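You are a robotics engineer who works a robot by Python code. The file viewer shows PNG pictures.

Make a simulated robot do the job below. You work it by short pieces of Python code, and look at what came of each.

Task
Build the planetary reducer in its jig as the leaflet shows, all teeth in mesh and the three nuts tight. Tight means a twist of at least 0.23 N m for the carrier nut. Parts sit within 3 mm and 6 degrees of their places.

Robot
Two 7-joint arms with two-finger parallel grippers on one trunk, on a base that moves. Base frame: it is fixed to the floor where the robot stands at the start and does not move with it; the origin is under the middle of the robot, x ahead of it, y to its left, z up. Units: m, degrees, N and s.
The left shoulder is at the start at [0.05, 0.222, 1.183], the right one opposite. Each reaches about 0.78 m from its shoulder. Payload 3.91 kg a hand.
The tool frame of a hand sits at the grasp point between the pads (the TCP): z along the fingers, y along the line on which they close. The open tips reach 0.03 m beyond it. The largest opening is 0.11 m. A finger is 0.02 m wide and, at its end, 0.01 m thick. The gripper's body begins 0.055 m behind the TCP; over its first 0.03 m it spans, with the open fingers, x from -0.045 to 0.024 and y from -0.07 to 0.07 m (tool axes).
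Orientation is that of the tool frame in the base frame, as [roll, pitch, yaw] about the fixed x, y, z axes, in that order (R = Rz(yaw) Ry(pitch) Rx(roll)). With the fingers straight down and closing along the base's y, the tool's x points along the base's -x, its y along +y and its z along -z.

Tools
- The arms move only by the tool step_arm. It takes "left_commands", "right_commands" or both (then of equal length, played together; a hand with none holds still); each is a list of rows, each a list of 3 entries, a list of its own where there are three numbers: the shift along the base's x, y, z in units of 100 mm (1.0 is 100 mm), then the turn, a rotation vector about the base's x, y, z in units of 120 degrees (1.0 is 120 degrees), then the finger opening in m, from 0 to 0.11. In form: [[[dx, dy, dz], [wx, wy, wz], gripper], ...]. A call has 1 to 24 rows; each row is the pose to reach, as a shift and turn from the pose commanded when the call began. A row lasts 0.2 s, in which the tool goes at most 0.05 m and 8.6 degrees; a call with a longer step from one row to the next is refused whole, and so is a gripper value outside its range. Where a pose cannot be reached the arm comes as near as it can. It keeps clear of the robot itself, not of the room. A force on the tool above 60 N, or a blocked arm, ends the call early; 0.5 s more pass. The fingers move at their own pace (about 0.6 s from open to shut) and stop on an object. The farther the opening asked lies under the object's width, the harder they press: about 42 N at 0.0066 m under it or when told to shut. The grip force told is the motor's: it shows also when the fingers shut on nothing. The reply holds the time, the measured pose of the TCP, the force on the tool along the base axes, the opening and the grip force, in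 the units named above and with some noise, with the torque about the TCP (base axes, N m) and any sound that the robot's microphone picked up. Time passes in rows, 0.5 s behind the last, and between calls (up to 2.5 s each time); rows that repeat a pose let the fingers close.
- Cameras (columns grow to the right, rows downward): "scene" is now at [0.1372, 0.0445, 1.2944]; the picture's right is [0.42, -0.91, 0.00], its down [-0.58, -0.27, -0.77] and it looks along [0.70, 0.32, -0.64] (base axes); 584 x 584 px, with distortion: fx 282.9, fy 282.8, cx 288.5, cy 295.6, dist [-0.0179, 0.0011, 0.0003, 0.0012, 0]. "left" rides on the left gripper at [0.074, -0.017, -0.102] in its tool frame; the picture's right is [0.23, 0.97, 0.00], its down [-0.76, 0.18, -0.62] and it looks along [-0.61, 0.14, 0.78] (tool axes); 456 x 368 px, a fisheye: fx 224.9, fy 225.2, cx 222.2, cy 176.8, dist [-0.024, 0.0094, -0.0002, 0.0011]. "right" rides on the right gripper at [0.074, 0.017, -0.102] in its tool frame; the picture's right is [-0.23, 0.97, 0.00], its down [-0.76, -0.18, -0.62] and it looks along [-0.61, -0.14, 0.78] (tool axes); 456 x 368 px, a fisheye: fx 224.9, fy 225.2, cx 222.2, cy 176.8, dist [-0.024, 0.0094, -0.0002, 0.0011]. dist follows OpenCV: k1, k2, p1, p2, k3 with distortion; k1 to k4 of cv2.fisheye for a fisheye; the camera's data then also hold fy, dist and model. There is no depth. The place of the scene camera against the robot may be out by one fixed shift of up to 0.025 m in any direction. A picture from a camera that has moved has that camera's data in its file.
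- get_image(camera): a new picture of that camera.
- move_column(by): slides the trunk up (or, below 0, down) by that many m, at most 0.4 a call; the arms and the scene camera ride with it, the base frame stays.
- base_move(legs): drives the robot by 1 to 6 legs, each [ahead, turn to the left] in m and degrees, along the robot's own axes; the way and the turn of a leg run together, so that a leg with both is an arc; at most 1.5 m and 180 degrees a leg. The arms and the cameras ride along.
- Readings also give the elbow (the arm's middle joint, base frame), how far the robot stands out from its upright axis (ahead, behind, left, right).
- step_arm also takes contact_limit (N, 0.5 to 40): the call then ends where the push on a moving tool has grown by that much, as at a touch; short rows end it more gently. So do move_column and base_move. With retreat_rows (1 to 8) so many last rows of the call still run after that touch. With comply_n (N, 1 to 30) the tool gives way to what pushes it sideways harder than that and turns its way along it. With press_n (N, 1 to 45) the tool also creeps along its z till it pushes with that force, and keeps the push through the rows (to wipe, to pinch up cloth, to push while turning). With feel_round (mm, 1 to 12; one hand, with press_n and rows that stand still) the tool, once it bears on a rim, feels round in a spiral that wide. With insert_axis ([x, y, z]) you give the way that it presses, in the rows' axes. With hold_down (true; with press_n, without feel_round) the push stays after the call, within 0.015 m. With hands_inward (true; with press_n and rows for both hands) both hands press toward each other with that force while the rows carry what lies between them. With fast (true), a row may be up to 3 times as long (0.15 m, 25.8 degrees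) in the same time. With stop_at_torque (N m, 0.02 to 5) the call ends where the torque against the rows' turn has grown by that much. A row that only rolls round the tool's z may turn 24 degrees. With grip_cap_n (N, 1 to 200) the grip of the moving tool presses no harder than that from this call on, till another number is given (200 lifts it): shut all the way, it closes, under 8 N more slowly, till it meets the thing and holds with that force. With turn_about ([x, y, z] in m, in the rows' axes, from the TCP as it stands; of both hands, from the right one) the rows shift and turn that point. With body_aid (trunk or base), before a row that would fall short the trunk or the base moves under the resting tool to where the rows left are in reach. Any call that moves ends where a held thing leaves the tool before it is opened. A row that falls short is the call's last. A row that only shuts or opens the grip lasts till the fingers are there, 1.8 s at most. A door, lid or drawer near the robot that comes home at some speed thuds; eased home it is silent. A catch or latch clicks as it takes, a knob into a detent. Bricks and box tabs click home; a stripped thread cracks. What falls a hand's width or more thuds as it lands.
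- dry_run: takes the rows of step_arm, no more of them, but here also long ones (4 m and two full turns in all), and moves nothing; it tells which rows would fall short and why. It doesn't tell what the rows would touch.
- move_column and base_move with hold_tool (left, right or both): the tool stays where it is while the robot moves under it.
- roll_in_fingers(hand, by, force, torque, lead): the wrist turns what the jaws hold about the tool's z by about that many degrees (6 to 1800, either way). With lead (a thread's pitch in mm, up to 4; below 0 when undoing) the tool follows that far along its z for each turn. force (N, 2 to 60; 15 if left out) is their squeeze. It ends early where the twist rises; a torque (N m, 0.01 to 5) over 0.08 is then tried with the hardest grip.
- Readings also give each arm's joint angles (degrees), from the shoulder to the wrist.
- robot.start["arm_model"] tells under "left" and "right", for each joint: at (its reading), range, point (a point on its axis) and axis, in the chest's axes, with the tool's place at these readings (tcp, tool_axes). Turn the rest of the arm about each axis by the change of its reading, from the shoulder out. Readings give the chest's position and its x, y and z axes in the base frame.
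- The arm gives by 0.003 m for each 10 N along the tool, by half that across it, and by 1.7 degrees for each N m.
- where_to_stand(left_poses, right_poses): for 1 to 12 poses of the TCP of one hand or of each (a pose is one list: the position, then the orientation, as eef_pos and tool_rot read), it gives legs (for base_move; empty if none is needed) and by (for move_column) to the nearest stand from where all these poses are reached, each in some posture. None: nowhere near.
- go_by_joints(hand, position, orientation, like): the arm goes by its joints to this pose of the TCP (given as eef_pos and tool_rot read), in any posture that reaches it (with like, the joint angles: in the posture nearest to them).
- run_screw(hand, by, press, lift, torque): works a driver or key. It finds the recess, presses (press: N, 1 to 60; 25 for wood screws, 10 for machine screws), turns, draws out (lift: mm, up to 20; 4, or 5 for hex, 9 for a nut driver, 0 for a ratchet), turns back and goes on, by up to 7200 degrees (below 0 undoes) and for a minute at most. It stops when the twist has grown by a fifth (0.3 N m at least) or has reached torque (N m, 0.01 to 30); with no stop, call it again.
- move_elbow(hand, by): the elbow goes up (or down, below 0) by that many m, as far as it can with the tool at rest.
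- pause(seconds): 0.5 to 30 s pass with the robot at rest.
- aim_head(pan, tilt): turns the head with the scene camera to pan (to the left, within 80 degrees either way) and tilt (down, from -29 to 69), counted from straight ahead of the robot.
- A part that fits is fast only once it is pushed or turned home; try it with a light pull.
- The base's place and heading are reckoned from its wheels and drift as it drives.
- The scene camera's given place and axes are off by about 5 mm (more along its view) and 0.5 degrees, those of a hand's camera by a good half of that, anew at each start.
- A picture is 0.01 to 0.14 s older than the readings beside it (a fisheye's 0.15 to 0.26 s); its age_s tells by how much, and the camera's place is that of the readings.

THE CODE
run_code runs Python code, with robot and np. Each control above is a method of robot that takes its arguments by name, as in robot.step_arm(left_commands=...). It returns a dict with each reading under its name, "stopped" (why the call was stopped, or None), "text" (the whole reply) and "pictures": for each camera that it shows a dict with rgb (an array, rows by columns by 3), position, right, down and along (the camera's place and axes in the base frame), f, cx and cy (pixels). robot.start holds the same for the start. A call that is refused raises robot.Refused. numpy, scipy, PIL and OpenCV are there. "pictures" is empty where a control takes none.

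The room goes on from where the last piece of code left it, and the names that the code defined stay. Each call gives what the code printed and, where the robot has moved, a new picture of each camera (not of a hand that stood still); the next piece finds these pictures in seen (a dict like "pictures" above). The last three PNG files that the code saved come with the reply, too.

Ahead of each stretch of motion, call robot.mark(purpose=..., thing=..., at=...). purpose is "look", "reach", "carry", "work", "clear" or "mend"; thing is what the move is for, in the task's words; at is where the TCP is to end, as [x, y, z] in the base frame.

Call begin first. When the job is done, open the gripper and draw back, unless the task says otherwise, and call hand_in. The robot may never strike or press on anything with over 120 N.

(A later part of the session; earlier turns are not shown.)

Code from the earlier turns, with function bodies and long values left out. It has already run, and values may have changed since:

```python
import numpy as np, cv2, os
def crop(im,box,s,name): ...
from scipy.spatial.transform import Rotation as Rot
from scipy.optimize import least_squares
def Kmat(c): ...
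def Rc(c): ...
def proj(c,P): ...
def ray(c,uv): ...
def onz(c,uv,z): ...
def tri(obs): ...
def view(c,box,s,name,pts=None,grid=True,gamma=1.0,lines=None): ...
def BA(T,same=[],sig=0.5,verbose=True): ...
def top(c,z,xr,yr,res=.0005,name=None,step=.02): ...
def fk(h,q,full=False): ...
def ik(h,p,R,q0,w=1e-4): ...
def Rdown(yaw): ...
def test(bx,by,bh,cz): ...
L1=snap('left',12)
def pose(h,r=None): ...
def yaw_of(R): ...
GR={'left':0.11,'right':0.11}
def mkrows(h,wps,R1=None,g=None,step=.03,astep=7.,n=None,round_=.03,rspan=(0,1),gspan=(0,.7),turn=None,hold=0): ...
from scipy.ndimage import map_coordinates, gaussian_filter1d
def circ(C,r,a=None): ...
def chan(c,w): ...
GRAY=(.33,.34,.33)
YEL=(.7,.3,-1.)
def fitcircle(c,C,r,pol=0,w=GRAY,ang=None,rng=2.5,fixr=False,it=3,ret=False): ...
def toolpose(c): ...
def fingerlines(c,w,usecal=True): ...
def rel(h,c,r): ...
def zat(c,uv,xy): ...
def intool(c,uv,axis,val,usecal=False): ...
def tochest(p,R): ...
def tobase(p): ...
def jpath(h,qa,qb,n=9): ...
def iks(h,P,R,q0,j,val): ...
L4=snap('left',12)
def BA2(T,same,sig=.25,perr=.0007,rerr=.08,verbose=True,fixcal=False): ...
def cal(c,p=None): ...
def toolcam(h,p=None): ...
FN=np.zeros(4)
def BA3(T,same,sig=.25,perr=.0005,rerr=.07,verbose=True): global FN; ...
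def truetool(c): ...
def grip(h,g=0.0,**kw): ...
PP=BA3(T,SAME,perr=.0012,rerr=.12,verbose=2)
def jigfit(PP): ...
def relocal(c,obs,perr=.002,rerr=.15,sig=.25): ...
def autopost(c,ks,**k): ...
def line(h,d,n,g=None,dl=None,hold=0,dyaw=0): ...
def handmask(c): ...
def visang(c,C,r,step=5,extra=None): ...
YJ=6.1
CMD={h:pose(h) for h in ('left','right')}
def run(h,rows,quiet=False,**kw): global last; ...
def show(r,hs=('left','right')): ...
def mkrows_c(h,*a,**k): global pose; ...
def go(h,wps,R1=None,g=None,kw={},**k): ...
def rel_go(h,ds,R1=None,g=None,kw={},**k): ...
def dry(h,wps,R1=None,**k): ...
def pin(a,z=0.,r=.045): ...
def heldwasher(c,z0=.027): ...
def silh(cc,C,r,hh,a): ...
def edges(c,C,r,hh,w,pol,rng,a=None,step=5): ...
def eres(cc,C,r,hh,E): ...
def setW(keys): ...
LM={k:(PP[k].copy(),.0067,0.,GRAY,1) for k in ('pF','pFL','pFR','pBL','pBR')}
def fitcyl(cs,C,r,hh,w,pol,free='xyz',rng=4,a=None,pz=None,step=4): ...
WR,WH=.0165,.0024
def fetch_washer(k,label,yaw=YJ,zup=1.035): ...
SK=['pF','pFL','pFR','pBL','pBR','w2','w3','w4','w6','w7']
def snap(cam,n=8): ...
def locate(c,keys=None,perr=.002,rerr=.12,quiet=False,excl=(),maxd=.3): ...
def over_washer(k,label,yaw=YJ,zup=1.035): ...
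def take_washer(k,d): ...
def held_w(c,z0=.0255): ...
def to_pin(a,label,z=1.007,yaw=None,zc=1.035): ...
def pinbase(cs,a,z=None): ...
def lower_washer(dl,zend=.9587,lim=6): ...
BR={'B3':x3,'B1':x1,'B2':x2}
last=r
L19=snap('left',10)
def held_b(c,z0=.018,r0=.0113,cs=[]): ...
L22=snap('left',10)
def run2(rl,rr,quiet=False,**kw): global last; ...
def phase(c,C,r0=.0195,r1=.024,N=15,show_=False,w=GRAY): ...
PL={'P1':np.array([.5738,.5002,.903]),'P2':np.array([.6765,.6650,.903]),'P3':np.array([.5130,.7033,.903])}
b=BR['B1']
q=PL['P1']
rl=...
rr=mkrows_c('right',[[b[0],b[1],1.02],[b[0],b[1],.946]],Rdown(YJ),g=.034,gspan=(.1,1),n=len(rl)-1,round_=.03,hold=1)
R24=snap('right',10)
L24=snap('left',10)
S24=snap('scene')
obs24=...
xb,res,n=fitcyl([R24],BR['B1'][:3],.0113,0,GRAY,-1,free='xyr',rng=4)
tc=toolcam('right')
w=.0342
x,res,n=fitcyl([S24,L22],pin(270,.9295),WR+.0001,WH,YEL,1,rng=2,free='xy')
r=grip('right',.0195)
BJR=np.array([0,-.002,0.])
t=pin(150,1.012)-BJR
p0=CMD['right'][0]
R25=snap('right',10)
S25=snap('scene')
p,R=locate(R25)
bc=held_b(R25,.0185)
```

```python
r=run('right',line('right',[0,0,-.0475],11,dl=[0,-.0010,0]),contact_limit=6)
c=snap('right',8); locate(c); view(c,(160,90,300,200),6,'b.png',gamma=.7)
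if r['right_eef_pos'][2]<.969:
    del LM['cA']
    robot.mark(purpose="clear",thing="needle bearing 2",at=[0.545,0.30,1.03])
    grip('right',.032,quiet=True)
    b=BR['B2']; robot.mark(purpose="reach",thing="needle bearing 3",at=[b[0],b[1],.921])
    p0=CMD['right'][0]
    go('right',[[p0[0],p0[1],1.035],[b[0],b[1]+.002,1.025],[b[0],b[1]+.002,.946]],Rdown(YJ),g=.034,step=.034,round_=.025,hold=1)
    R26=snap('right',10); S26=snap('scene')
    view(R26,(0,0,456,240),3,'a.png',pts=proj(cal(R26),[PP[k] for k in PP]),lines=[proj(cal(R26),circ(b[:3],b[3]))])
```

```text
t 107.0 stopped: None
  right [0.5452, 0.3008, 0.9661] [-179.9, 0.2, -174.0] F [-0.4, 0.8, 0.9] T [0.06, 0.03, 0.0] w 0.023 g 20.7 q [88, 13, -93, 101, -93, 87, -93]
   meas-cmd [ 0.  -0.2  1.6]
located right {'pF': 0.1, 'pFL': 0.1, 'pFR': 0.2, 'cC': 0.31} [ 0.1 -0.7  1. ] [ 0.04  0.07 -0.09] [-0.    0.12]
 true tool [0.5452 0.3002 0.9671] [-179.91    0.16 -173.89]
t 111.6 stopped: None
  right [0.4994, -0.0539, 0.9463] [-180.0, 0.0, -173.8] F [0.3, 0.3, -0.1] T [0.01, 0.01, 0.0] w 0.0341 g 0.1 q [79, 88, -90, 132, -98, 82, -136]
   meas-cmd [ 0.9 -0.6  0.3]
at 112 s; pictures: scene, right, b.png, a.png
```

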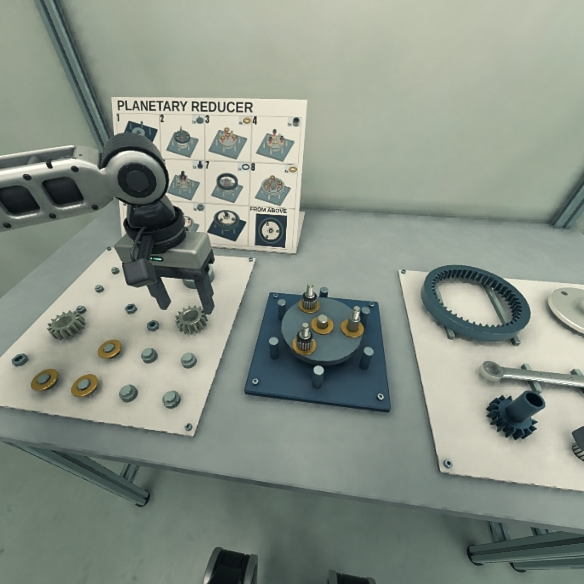

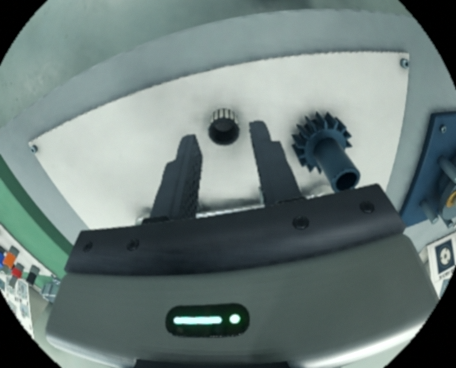

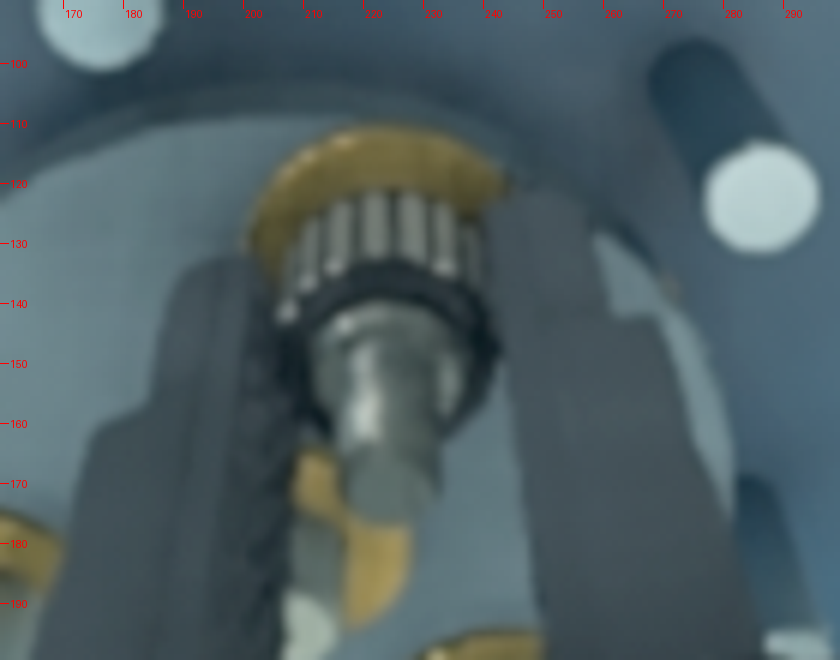

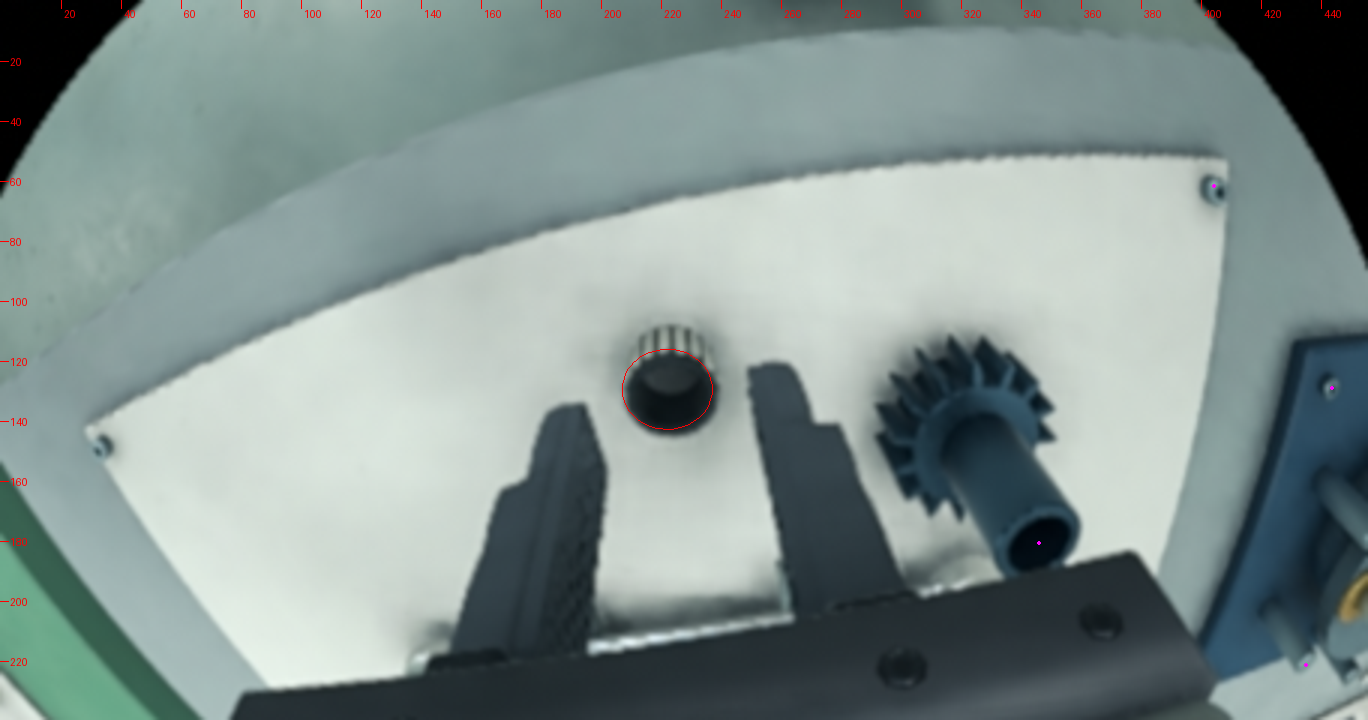

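```python
print(relocal(R26,[(PP['RmNL'],(405.6,63.3)),(PP['JNR'],(443,128.3)),(PP['sunT'],(345.3,180.7))]))
p,R=truetool(R26)
xb,res,n=fitcyl([R26],BR['B2'][:3],.0113,0,GRAY,-1,free='xyr',rng=4); d=xb[:3]+[0,0,.0185]-p; print(xb,res,n,d)
assert np.hypot(*d[:2])<.003
r=run('right',line('right',[0,0,d[2]],4,dl=[d[0],d[1],0],g=.030),quiet=True)
r=grip('right',.0195); assert .021<r['right_width']<.025
t=pin(270,1.012)-[0,-.001,0]; p0=CMD['right'][0]
robot.mark(purpose="carry",thing="needle bearing 3 onto the right pin",at=[t[0],t[1],.966])
go('right',[[p0[0],p0[1],1.03],[t[0],t[1],1.04],t],None,step=.034,round_=.025,hold=1)
R27=snap('right',10); S27=snap('scene'); p,R=locate(R27); locate(S27,SK+['c0','cC'],perr=.0007,rerr=.05)
bc=held_b(R27,.0185); print((pin(270)-bc)[:2]*1000)
view(R27,(100,20,330,200),6,'a.png',gamma=.7,lines=[proj(cal(R27),circ(bc,.0115))]+[proj(cal(R27),circ(v[0],v[1])) for v in LM.values()])
view(S27,(300,265,390,355),10,'b.png',gamma=.7,lines=[proj(cal(S27),circ(bc,.0115))])
```

```text
(array([-1.8, -0.7,  1. ]), array([-0.22, -0.04, -0.04]), np.float64(1.54))
[ 0.4995 -0.0554  0.9021  0.0114  0.    ] 0.1 90 [ 0.0015 -0.0006 -0.027 ]
t 113.4 stopped: None
  right [0.4993, -0.0555, 0.9182] [-180.0, 0.0, -173.9] F [1.0, 0.6, 0.2] T [-0.01, -0.01, -0.03] w 0.0228 g 20.8 q [75, 87, -92, 130, -102, 78, -136]
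   meas-cmd [-0.7 -1.6 -0.8]
t 117.0 stopped: None
  right [0.5921, 0.2385, 1.0136] [-180.0, 0.0, -173.9] F [0.3, -0.6, -0.5] T [0.01, -0.04, 0.02] w 0.0228 g 20.0 q [92, 24, -89, 100, -88, 91, -105]
   meas-cmd [1.  0.4 1.6]
located right {'pF': 0.1, 'pFL': 0.1, 'pFR': 0.1, 'pBL': 0.2, 'c0': 0.2, 'cC': 0.3} [-0.6 -1.5  0.7] [-0.03  0.06 -0.09] [0.05 0.22]
 true tool [0.5916 0.2372 1.0144] [-179.99    0.02 -173.79]
located scene {'pF': 0.1, 'pFL': 0.1, 'pFR': 0.1, 'pBL': 0.2, 'pBR': 0.2, 'w3': 0.1, 'w4': 0.1, 'w7': 0.1, 'c0': 0.2, 'cC': 0.1} [ 0.3  0.2 -0. ] [-0.    0.01 -0.01] [ 0.01 -0.  ]
 bearing top [0.5935 0.2371 0.9959 0.0118] in tool [-1.89 -0.25 18.5 ] 0.19 45
[-2.3836 -0.0505]
at 117 s; pictures: scene, right, a.png, b.png
```

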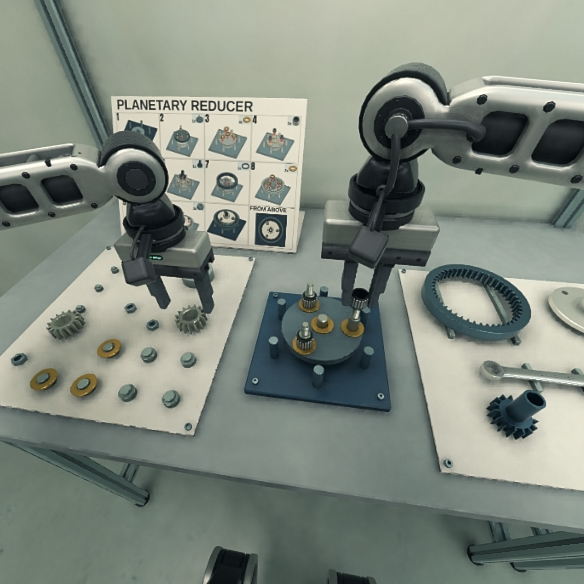

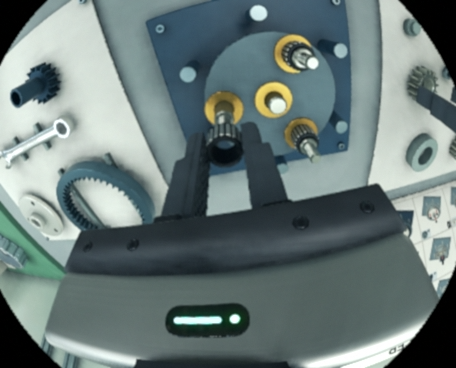

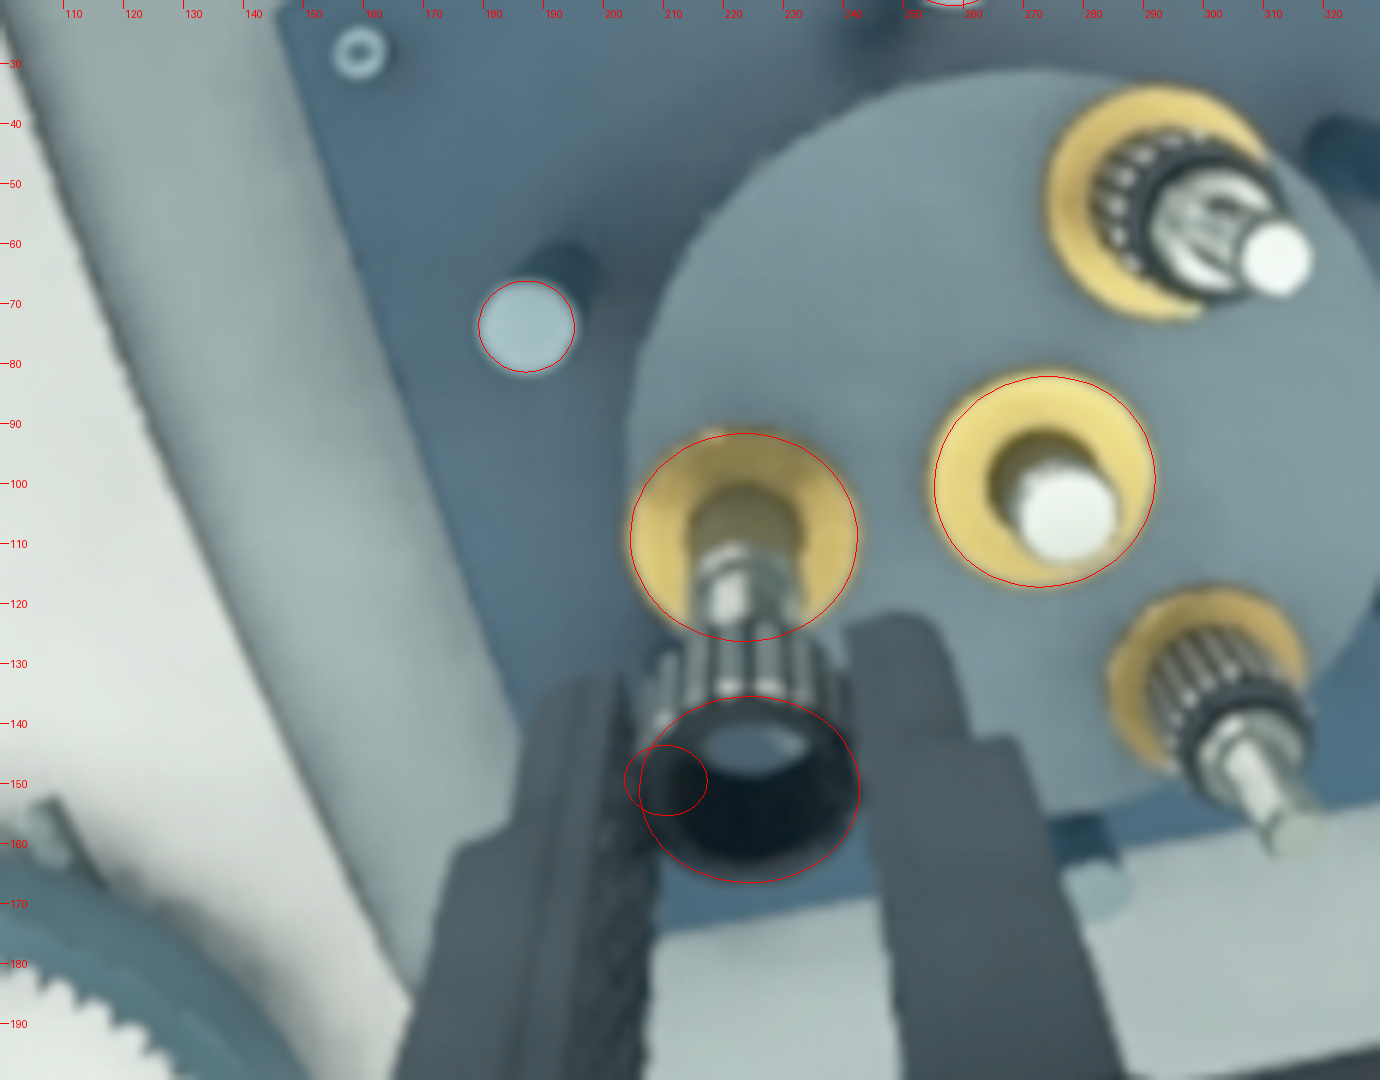

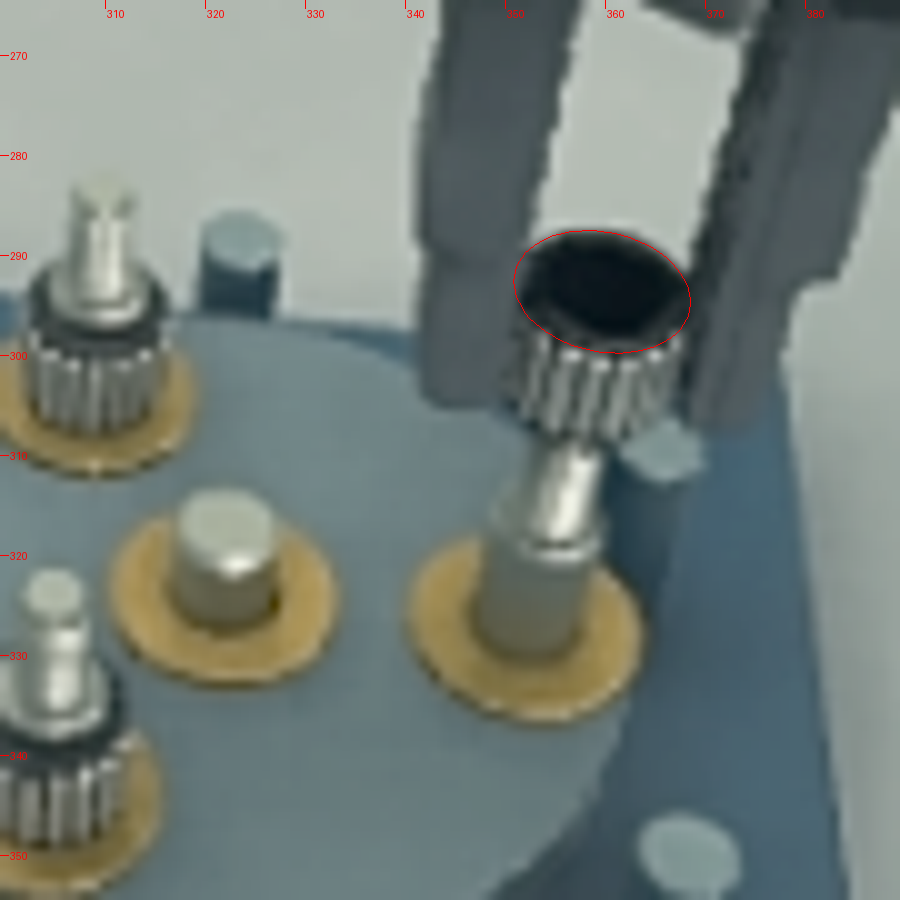

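```python
for c,s in ((R25,S25),(R27,S27)):
    p,R=truetool(c)
    for z0 in (.0155,.0185):
        a=np.r_[-50:51:4.,130:231:4.]
        x,res,n=fitcyl([c],p+R@[0,0,z0],.0115,0,GRAY,-1,free='xyr',rng=3,a=a); y,res2,n=fitcyl([s],x[:3],.0113,0,GRAY,-1,free='xyr',rng=2,a=a)
        print(z0,x[:4],y[:4],res,res2)
```

```text
0.0155 [0.5434 0.3018 0.9971 0.0113] [0.5421 0.301  0.9971 0.0114] 0.25 0.12
0.0185 [0.5452 0.3016 0.9941 0.0116] [0.5447 0.3015 0.9941 0.0115] 0.28 0.11
0.0155 [0.5916 0.2374 0.9989 0.0115] [0.5901 0.2371 0.9989 0.0118] 0.2 0.13
0.0185 [0.5935 0.2372 0.9959 0.0118] [0.5932 0.2368 0.9959 0.0119] 0.2 0.13
at 117 s; pictures: none, as the robot has not moved
```

```python
r=run('right',line('right',[0,0,-.0475],11,dl=[-.0014,0,0]),contact_limit=6)
c=snap('right',8); locate(c); view(c,(160,90,300,200),6,'b.png',gamma=.7)
locate(L24); xp,res,n=fitcyl([L24],PL['P1'],.0132,0,GRAY,-1,free='xyr',rng=3); print(xp,res,n)
print(phase(L24,xp[:3]),phase(L4,xp[:3]))
top(L24,.903,(.535,.615),(.46,.54),.0001,'c.png',.01);
```

```text
t 119.5 stopped: None
  right [0.591, 0.2377, 0.9644] [-179.9, 0.0, -173.8] F [0.9, -1.4, -0.3] T [-0.02, -0.06, 0.05] w 0.0228 g 20.3 q [88, 24, -92, 100, -93, 87, -104]
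   meas-cmd [ 1.3 -0.4 -0.1]
located right {'pF': 0.2, 'pFL': 0.2, 'pFR': 0.11, 'pBL': 0.3, 'c0': 0.21} [-0.4 -0.9  2.7] [-0.07  0.11  0.13] [-0.01  0.03]
 true tool [0.5907 0.237  0.9672] [ 179.95    0.1  -173.83]
located left {'pFL': 0.2, 'pBL': 0.3, 'w3': 0.3, 'w7': 0.2} [ 0.5 -0.4 -1.3] [-0.03  0.02  0.11] [0.15 0.19]
 true tool [0.5741 0.4985 0.9542] [ 179.91   -0.09 -174.28]
[0.5749 0.5004 0.903  0.0136 0.    ] 0.11 70
(np.float64(9.950080766133794), np.float64(3.094729327112132)) (np.float64(9.728032263106883), np.float64(15.727266667199812))
at 120 s; pictures: scene, right, b.png, c.png
```

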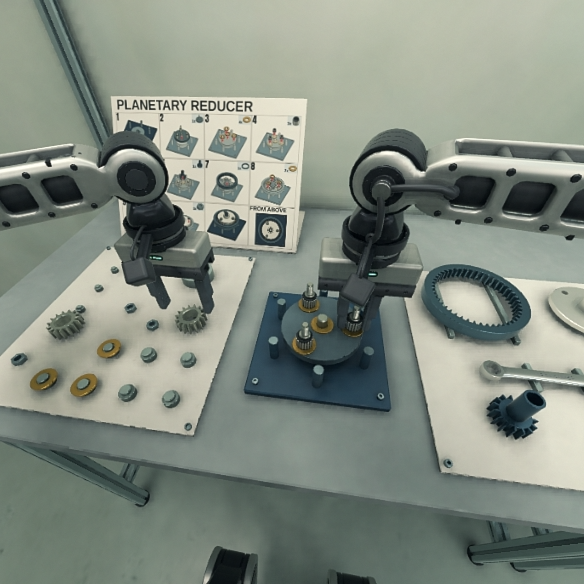

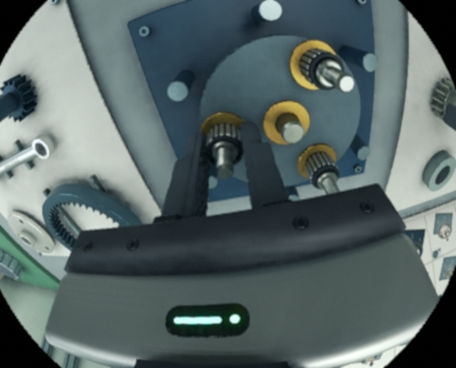

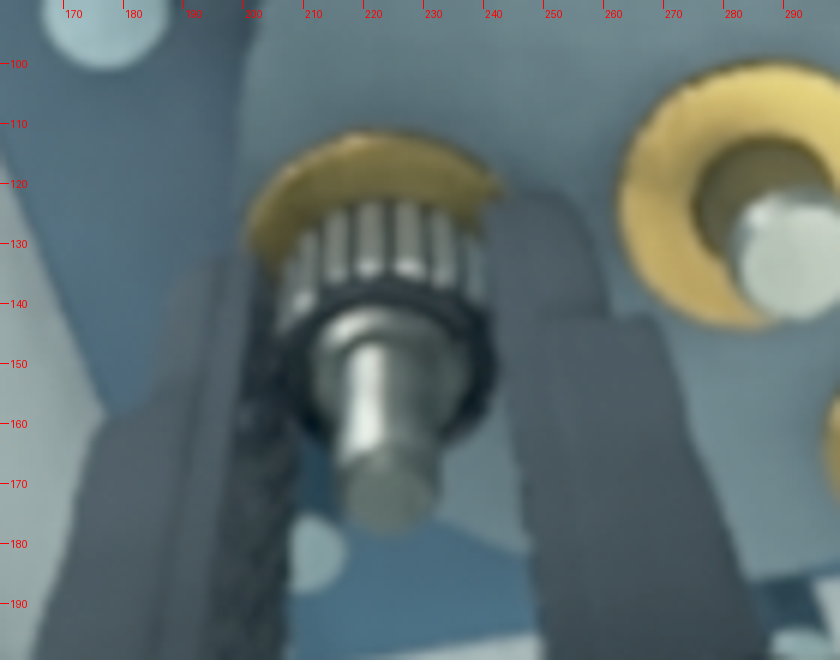

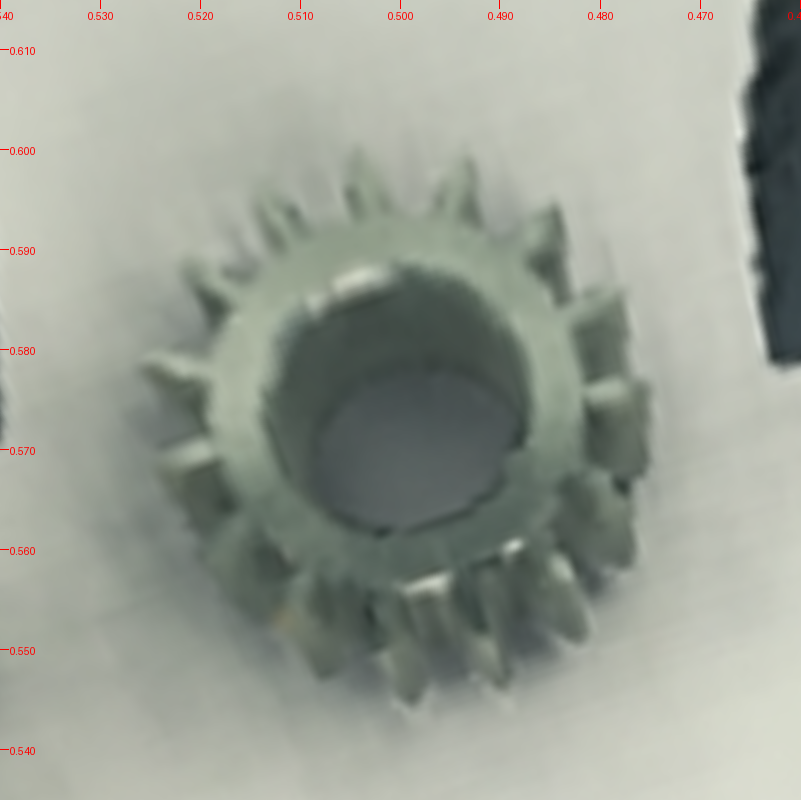

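```python
del LM['cC']
robot.mark(purpose="clear",thing="needle bearing 3",at=[0.591,0.238,1.03])
grip('right',.032,quiet=True)
sn=PP['sunT']; p=truetool(L24)[0]; d=np.r_[xp[:2],.9192]-p; print(d)
robot.mark(purpose="reach",thing="planet 1 (left hand), sun gear (right hand)",at=[xp[0],xp[1],.919])
p0=CMD['right'][0]
rr=mkrows_c('right',[[p0[0],p0[1],1.035],[sn[0],sn[1]+.001,1.03],[sn[0],sn[1]+.001,.992]],Rdown(YJ),g=.038,gspan=(.4,1),step=.03,round_=.025,hold=1)
p0=CMD['left'][0]
rl=mkrows_c('left',[p0+[d[0],d[1],-.012],p0+d],Rdown(3.8+.4),g=.060,n=7,rspan=(0,.5),round_=.008)
run2(rl,rr)
r=grip('left',.0465)
L28=snap('left',10); p,R=locate(L28)
def held_p(c,z0=.0162):
    p,R=truetool(c); x,res,n=fitcyl([c],p+R@[0,0,z0],.0134,0,GRAY,0,free='xyr',rng=3)
    ph=phase(c,x[:3]); print(' planet top',x[:4],'in tool',np.round(R.T@(x[:3]-p)*1000,2),res,n,'phase',np.round(ph,1),'yaw',round(yaw_of(R),1)); return x[:3],ph[0]
pc,ph=held_p(L28,p[2]-.903)
view(L28,(150,80,300,210),8,'a.png',lines=[proj(cal(L28),circ(pc,.0134))])
```

```text
[ 0.0008  0.0019 -0.035 ]
t 123.2 stopped: None
  left [0.5733, 0.5021, 0.9219] [-180.0, -0.1, -175.9] F [-0.3, 0.2, 0.3] T [0.0, 0.02, 0.03] w 0.06 g 0.0 q [75, 50, -85, 106, 79, -86, 54]
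  right [0.5204, 0.0246, 0.9914] [-180.0, 0.1, -173.8] F [-0.1, -0.1, -0.4] T [0.02, 0.02, -0.02] w 0.038 g 0.0 q [87, 71, -88, 131, -91, 90, -121]
   meas-cmd [array([-1.3,  0. ,  1.9]), array([ 0.7, -0.6, -0.6])]
t 124.0 stopped: None
  left [0.5731, 0.502, 0.9218] [-180.0, -0.1, -175.9] F [0.5, -0.1, 0.0] T [-0.03, -0.01, 0.01] w 0.0496 g 17.3 q [75, 50, -85, 106, 79, -86, 54]
   meas-cmd [-1.5 -0.1  1.8]
located left {'pBL': 0.4, 'w7': 0.2} [ 1.7 -0.  -2.6] [-0.   -0.05  0.07] [0.32 0.18]
 true tool [0.5748 0.5019 0.9192] [ 179.99   -0.1  -175.99]
 planet top [0.5749 0.5024 0.903  0.0137] in tool [-0.16  0.5  16.2 ] 0.12 84 phase [18.8  3.2] yaw 4.0
at 124 s; pictures: scene, right, left, a.png
```

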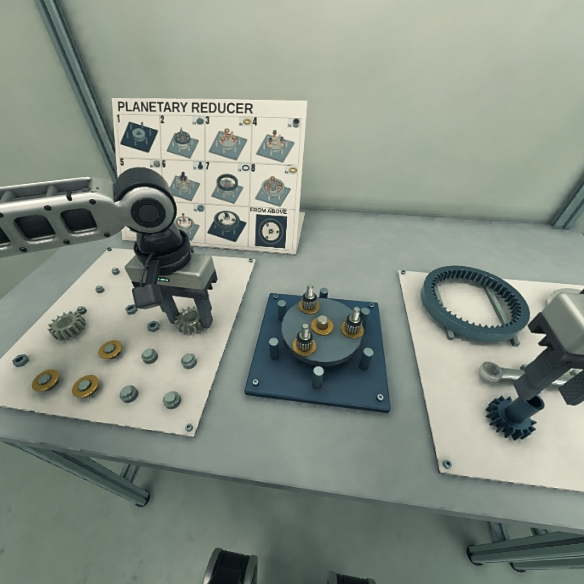

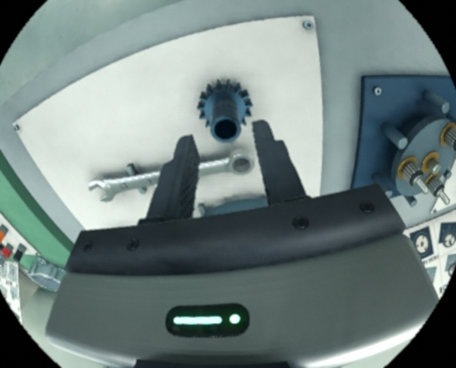

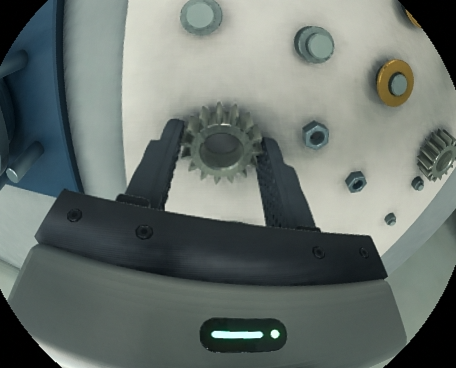

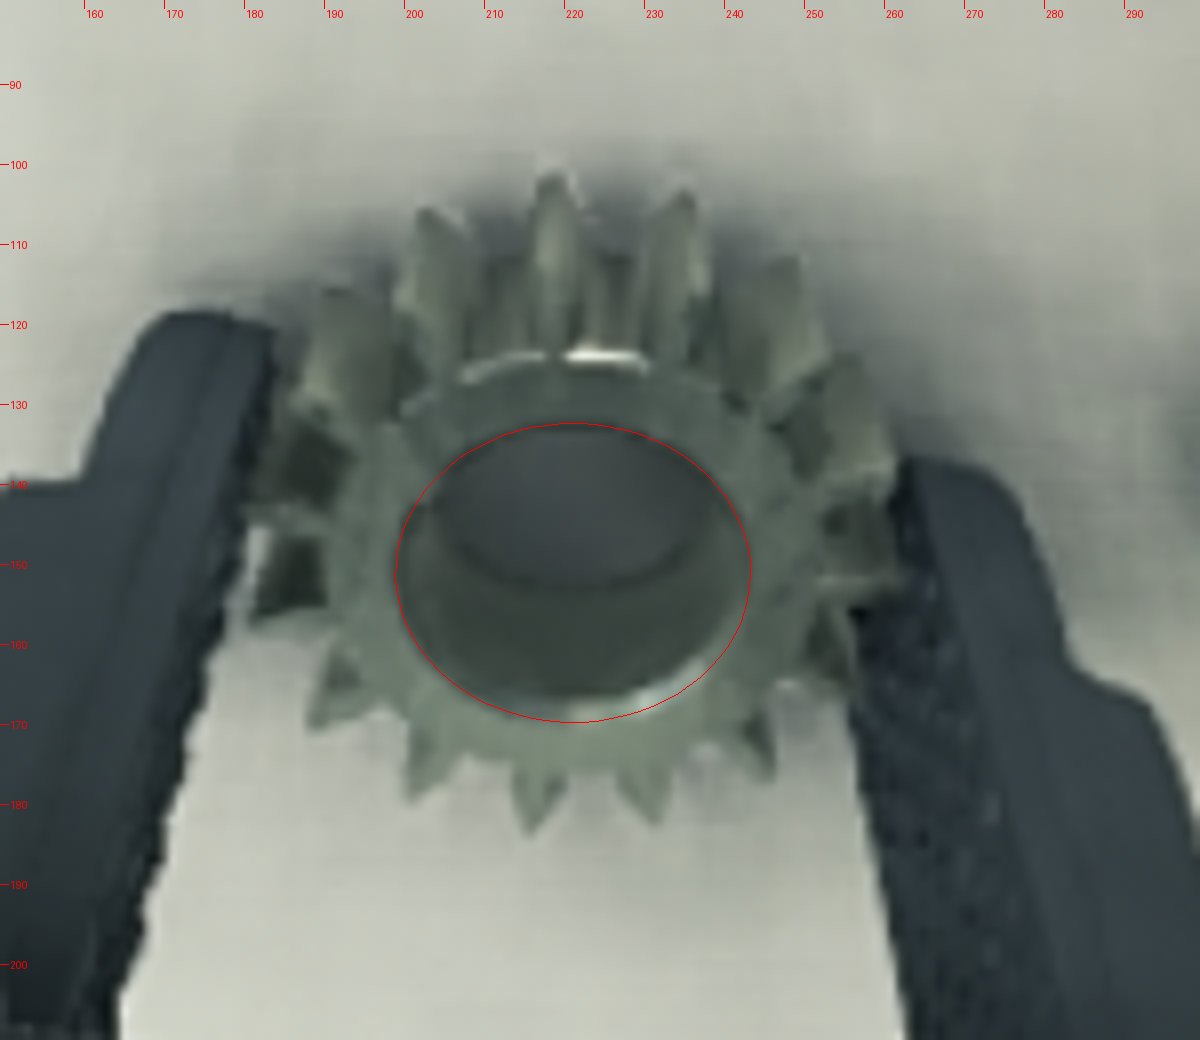

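```python
def tipsfit(c,uv,C,r=.0255,N=15,freez=False):
    P=onz(cal(c),uv,C[2]); a=np.arctan2(P[:,1]-C[1],P[:,0]-C[0]); ph=np.degrees(np.angle(np.exp(1j*N*a).sum()))/N
    k=np.round((np.degrees(a)-ph)/(360/N))
    def f(x): return np.r_[(proj(cal(c),circ([x[0],x[1],x[3]],x[4],x[2]+k*360/N))-uv).ravel(),(x[3]-C[2])/(.003 if freez else .00001),(x[4]-r)/(.0001 if freez else .002)]
    s=least_squares(f,[C[0],C[1],ph,C[2],r],x_scale=[.001,.001,1,.001,.001]); x=s.x
    print(' tips: centre',x[[0,1,3]],'r',round(x[4],4),'phase',round(x[2]%(360/N),1),'rms',round(np.sqrt(np.mean(s.fun[:-2]**2)),2)); return x[[0,1,3]],x[2]%(360/N)
C,ph=tipsfit(L28,[(215.5,183),(231,182),(200.5,179),(246,176.5),(188,170),(256,165.5),(180.5,157),(261.5,153.5),(180,143),(260.5,138.5)],pc)
p,R=truetool(L28); print(R.T@(C-p))
yawP=3.8+.4-48
t=pin(270,1.012)-[.0005,-.001,0]; p0=CMD['left'][0]
robot.mark(purpose="carry",thing="planet 1 onto the right pin",at=[t[0],t[1],.964])
wps=[[p0[0],p0[1],1.03],[t[0],t[1],1.04],t]
print(dry('left',wps,Rdown(yawP),step=.032,rspan=(.2,.9)))
go('left',wps,Rdown(yawP),step=.032,round_=.025,hold=1,rspan=(.2,.9))
L29=snap('left',10); S29=snap('scene'); p,R=locate(L29); locate(S29,SK+['c0'],perr=.0007,rerr=.05)
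pc,ph=held_p(L29); print((pin(270)-pc)[:2]*1000)
view(L29,(100,0,340,210),6,'a.png',gamma=.7,lines=[proj(cal(L29),circ(pc,.0134))]+[proj(cal(L29),circ(v[0],v[1])) for v in LM.values()]+[proj(cal(L29),circ(pin(270,.9295),WR))])
view(S29,(300,255,400,355),10,'b.png',gamma=.7,lines=[proj(cal(S29),circ(pc,.0134))])
```

```text
tips: centre [0.5745 0.502  0.903 ] r 0.0251 phase 8.7 rms 0.34
[0.0003 0.0001 0.0162]
every row is in reach
t 127.9 stopped: None
  left [0.5907, 0.2361, 1.0133] [-179.9, -0.2, 136.2] F [-0.6, -0.1, -1.3] T [0.0, -0.02, -0.01] w 0.0496 g 18.0 q [87, 4, -83, 85, 86, -96, 31]
   meas-cmd [ 0.1 -2.   1.3]
located left {'pF': 0.2, 'pFL': 0.2, 'pFR': 0.19, 'pBL': 0.2, 'pBR': 0.21, 'c0': 0.4} [ 0.2 -0.5 -2.2] [-0.02 -0.13 -0.07] [-0.14 -0.04]
 true tool [0.5907 0.2354 1.0112] [-179.76   -0.15  136.18]
located scene {'pF': 0.11, 'pFL': 0.11, 'pFR': 0.11, 'pBL': 0.11, 'w3': 0.1, 'w4': 0.1, 'w7': 0.1, 'c0': 0.24} [ 0.4  0.1 -0.1] [-0.01  0.    0.  ] [ 0.07 -0.01]
 planet top [0.5912 0.2356 0.995  0.0136] in tool [-0.24  0.55 16.2 ] 0.11 73 phase [ 9.1 12.3] yaw -43.8
[-0.1348  1.4922]
at 128 s; pictures: scene, left, a.png, b.png
```

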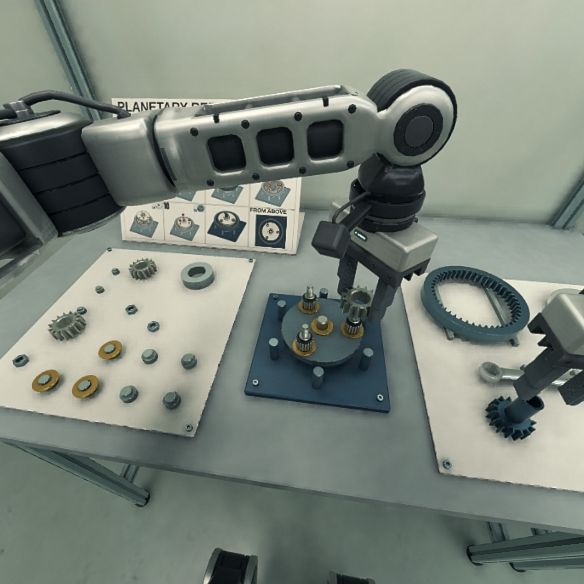

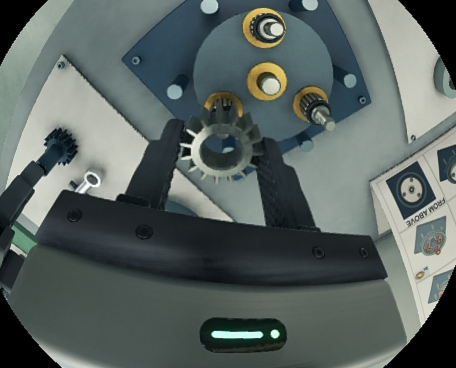

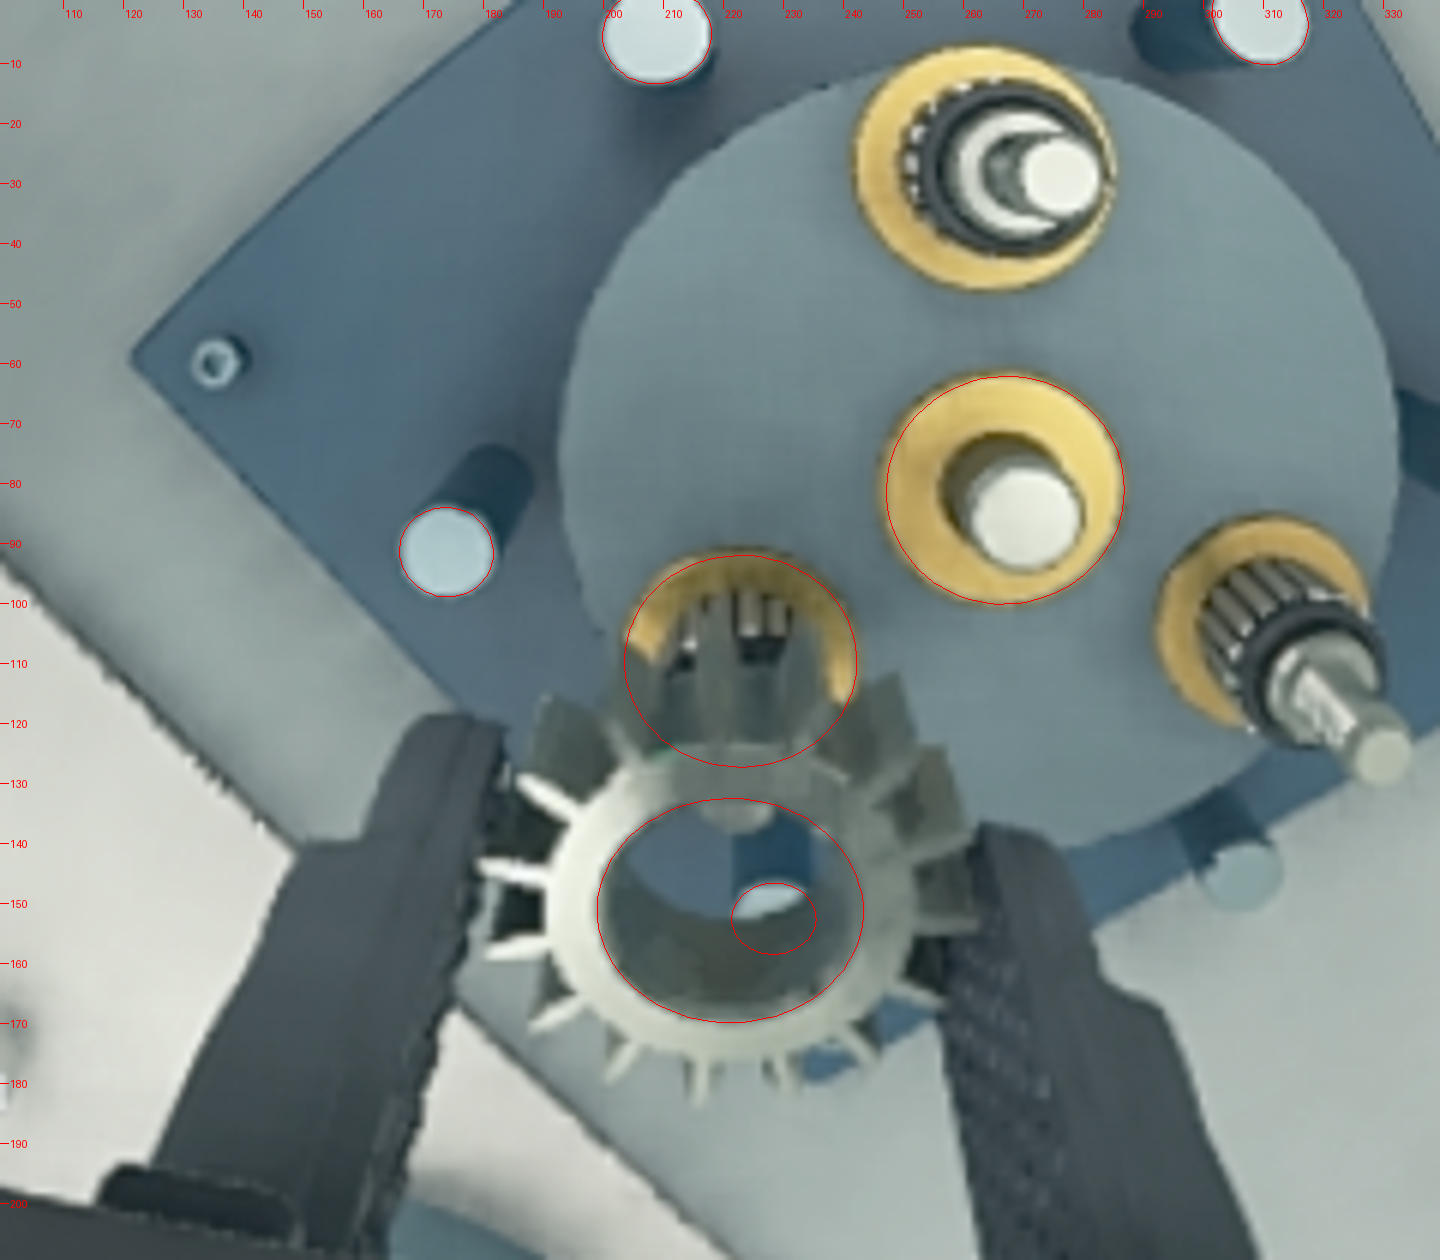

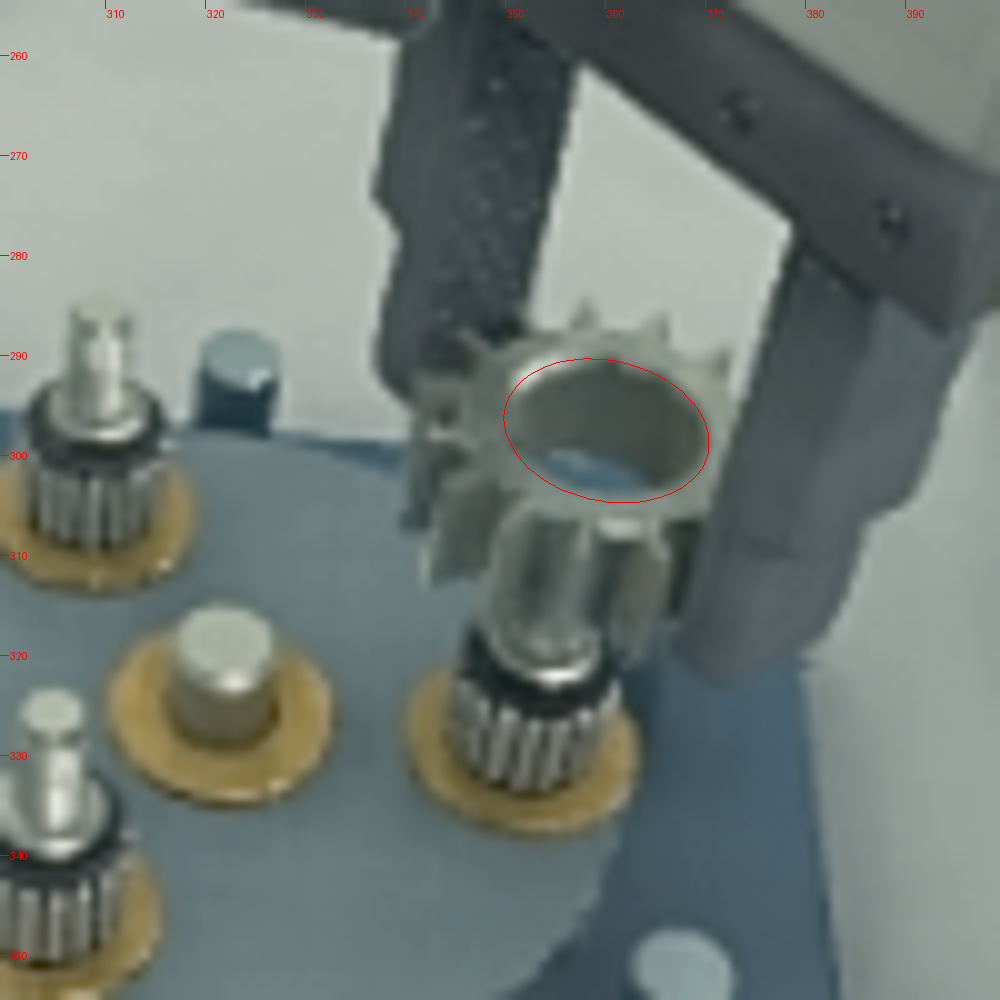

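```python
r=run('left',line('left',[0,0,-.0485],11,dl=[-.0002,.0008,0]),contact_limit=6)
c=snap('left',8); p,R=locate(c); held_p(c); view(c,(150,80,300,210),6,'b.png',gamma=.7)
```

```text
t 130.0 stopped: stopped in row 8 (left hand): the force on the tool changed by as much as was asked; the commanded pose now lies on the row's line, as far along as the tool got
  left [0.5913, 0.2398, 0.9859] [-179.9, -0.3, 136.2] F [-0.4, -0.6, -1.0] T [0.02, 0.01, -0.04] w 0.0496 g 17.6 q [84, 5, -85, 85, 84, -94, 31]
   meas-cmd [0. 0. 0.]
located left {'pF': 0.19, 'pFL': 0.2, 'pFR': 0.18, 'pBL': 0.22, 'c0': 0.34} [-0.7 -2.3 -1.8] [-0.03 -0.18 -0.16] [-0.08 -0.12]
 true tool [0.5905 0.2372 0.9841] [-179.67   -0.21  136.22]
 planet top [0.591  0.2373 0.9679 0.0136] in tool [-0.31  0.59 16.2 ] 0.17 71 phase [ 9.3 14. ] yaw -43.8
at 130 s; pictures: scene, left, b.png
```

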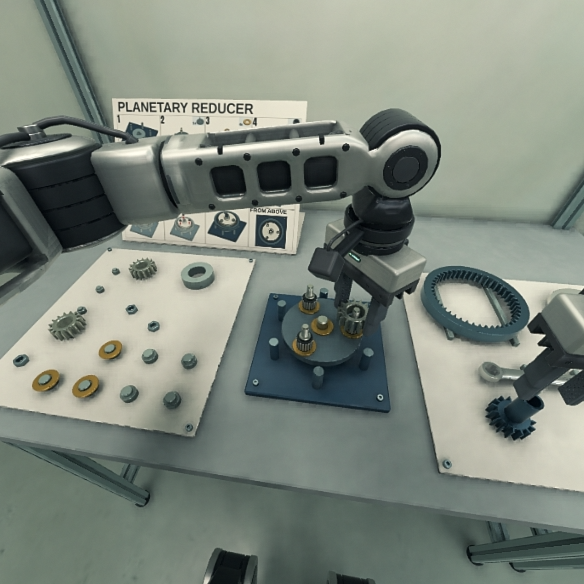

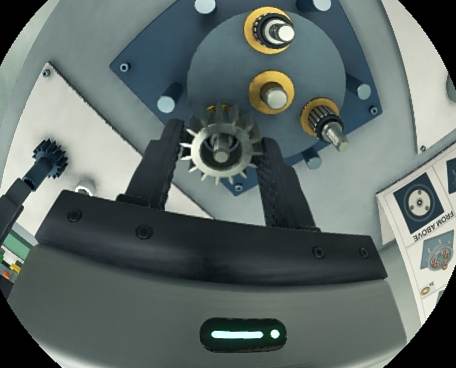

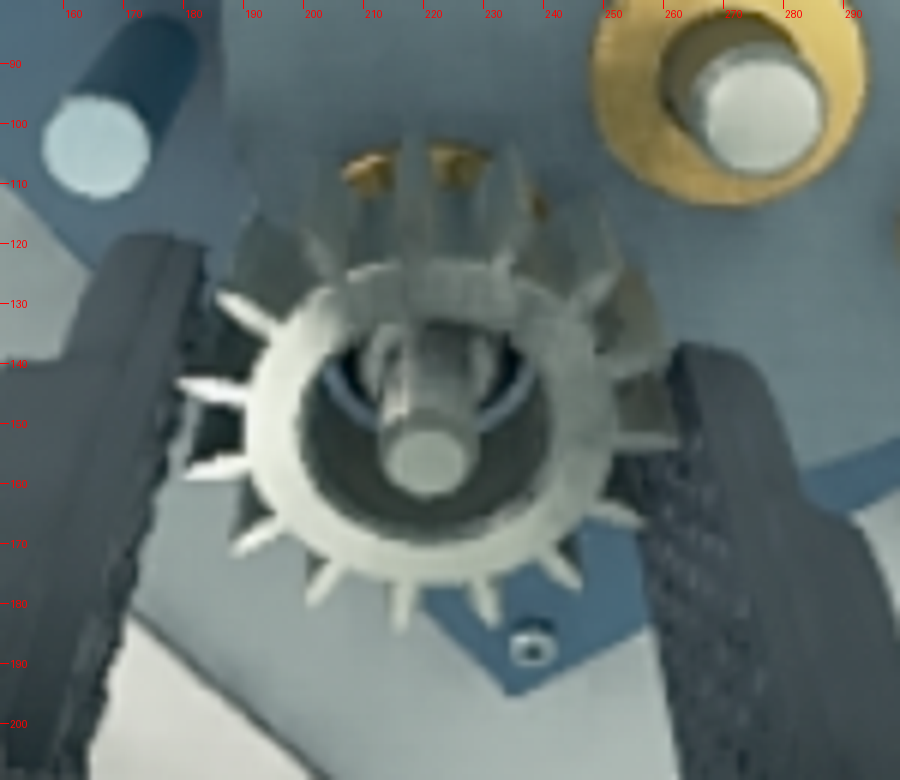

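```python
robot.mark(purpose="work",thing="press planet 1 onto its bearing",at=[0.591,0.239,0.965])
r=run('left',[[[0,0,0],[0,0,0],GR['left']]]*8,press_n=9,feel_round=2)
c=snap('left',8); p,R=locate(c); held_p(c); view(c,(150,80,300,210),6,'b.png',gamma=.7)
```

```text
t 148.1 stopped: None
  left [0.5916, 0.2385, 0.9639] [179.8, -0.3, 136.7] F [-3.5, 0.1, 8.4] T [0.02, -0.01, 0.04] w 0.0496 g 17.8 q [80, 4, -84, 84, 80, -94, 30]
  > the left tool went since the first touch: [0.0007, 0.0008, -0.0018]
   meas-cmd [0. 0. 0.]
located left {'pF': 0.07, 'pFL': 0.18, 'pFR': 0.3, 'pBL': 0.3, 'pBR': 0.31, 'c0': 0.39} [-0.1 -0.5 -1.5] [ 0.1  -0.34  0.34] [-0.06  0.04]
 true tool [0.591  0.2375 0.9622] [179.88  -0.39 136.23]
 planet top [0.5926 0.2372 0.946  0.0138] in tool [-1.45  0.78 16.19] 0.11 72 phase [10.  13.8] yaw -43.8
at 148 s; pictures: scene, left, b.png
```

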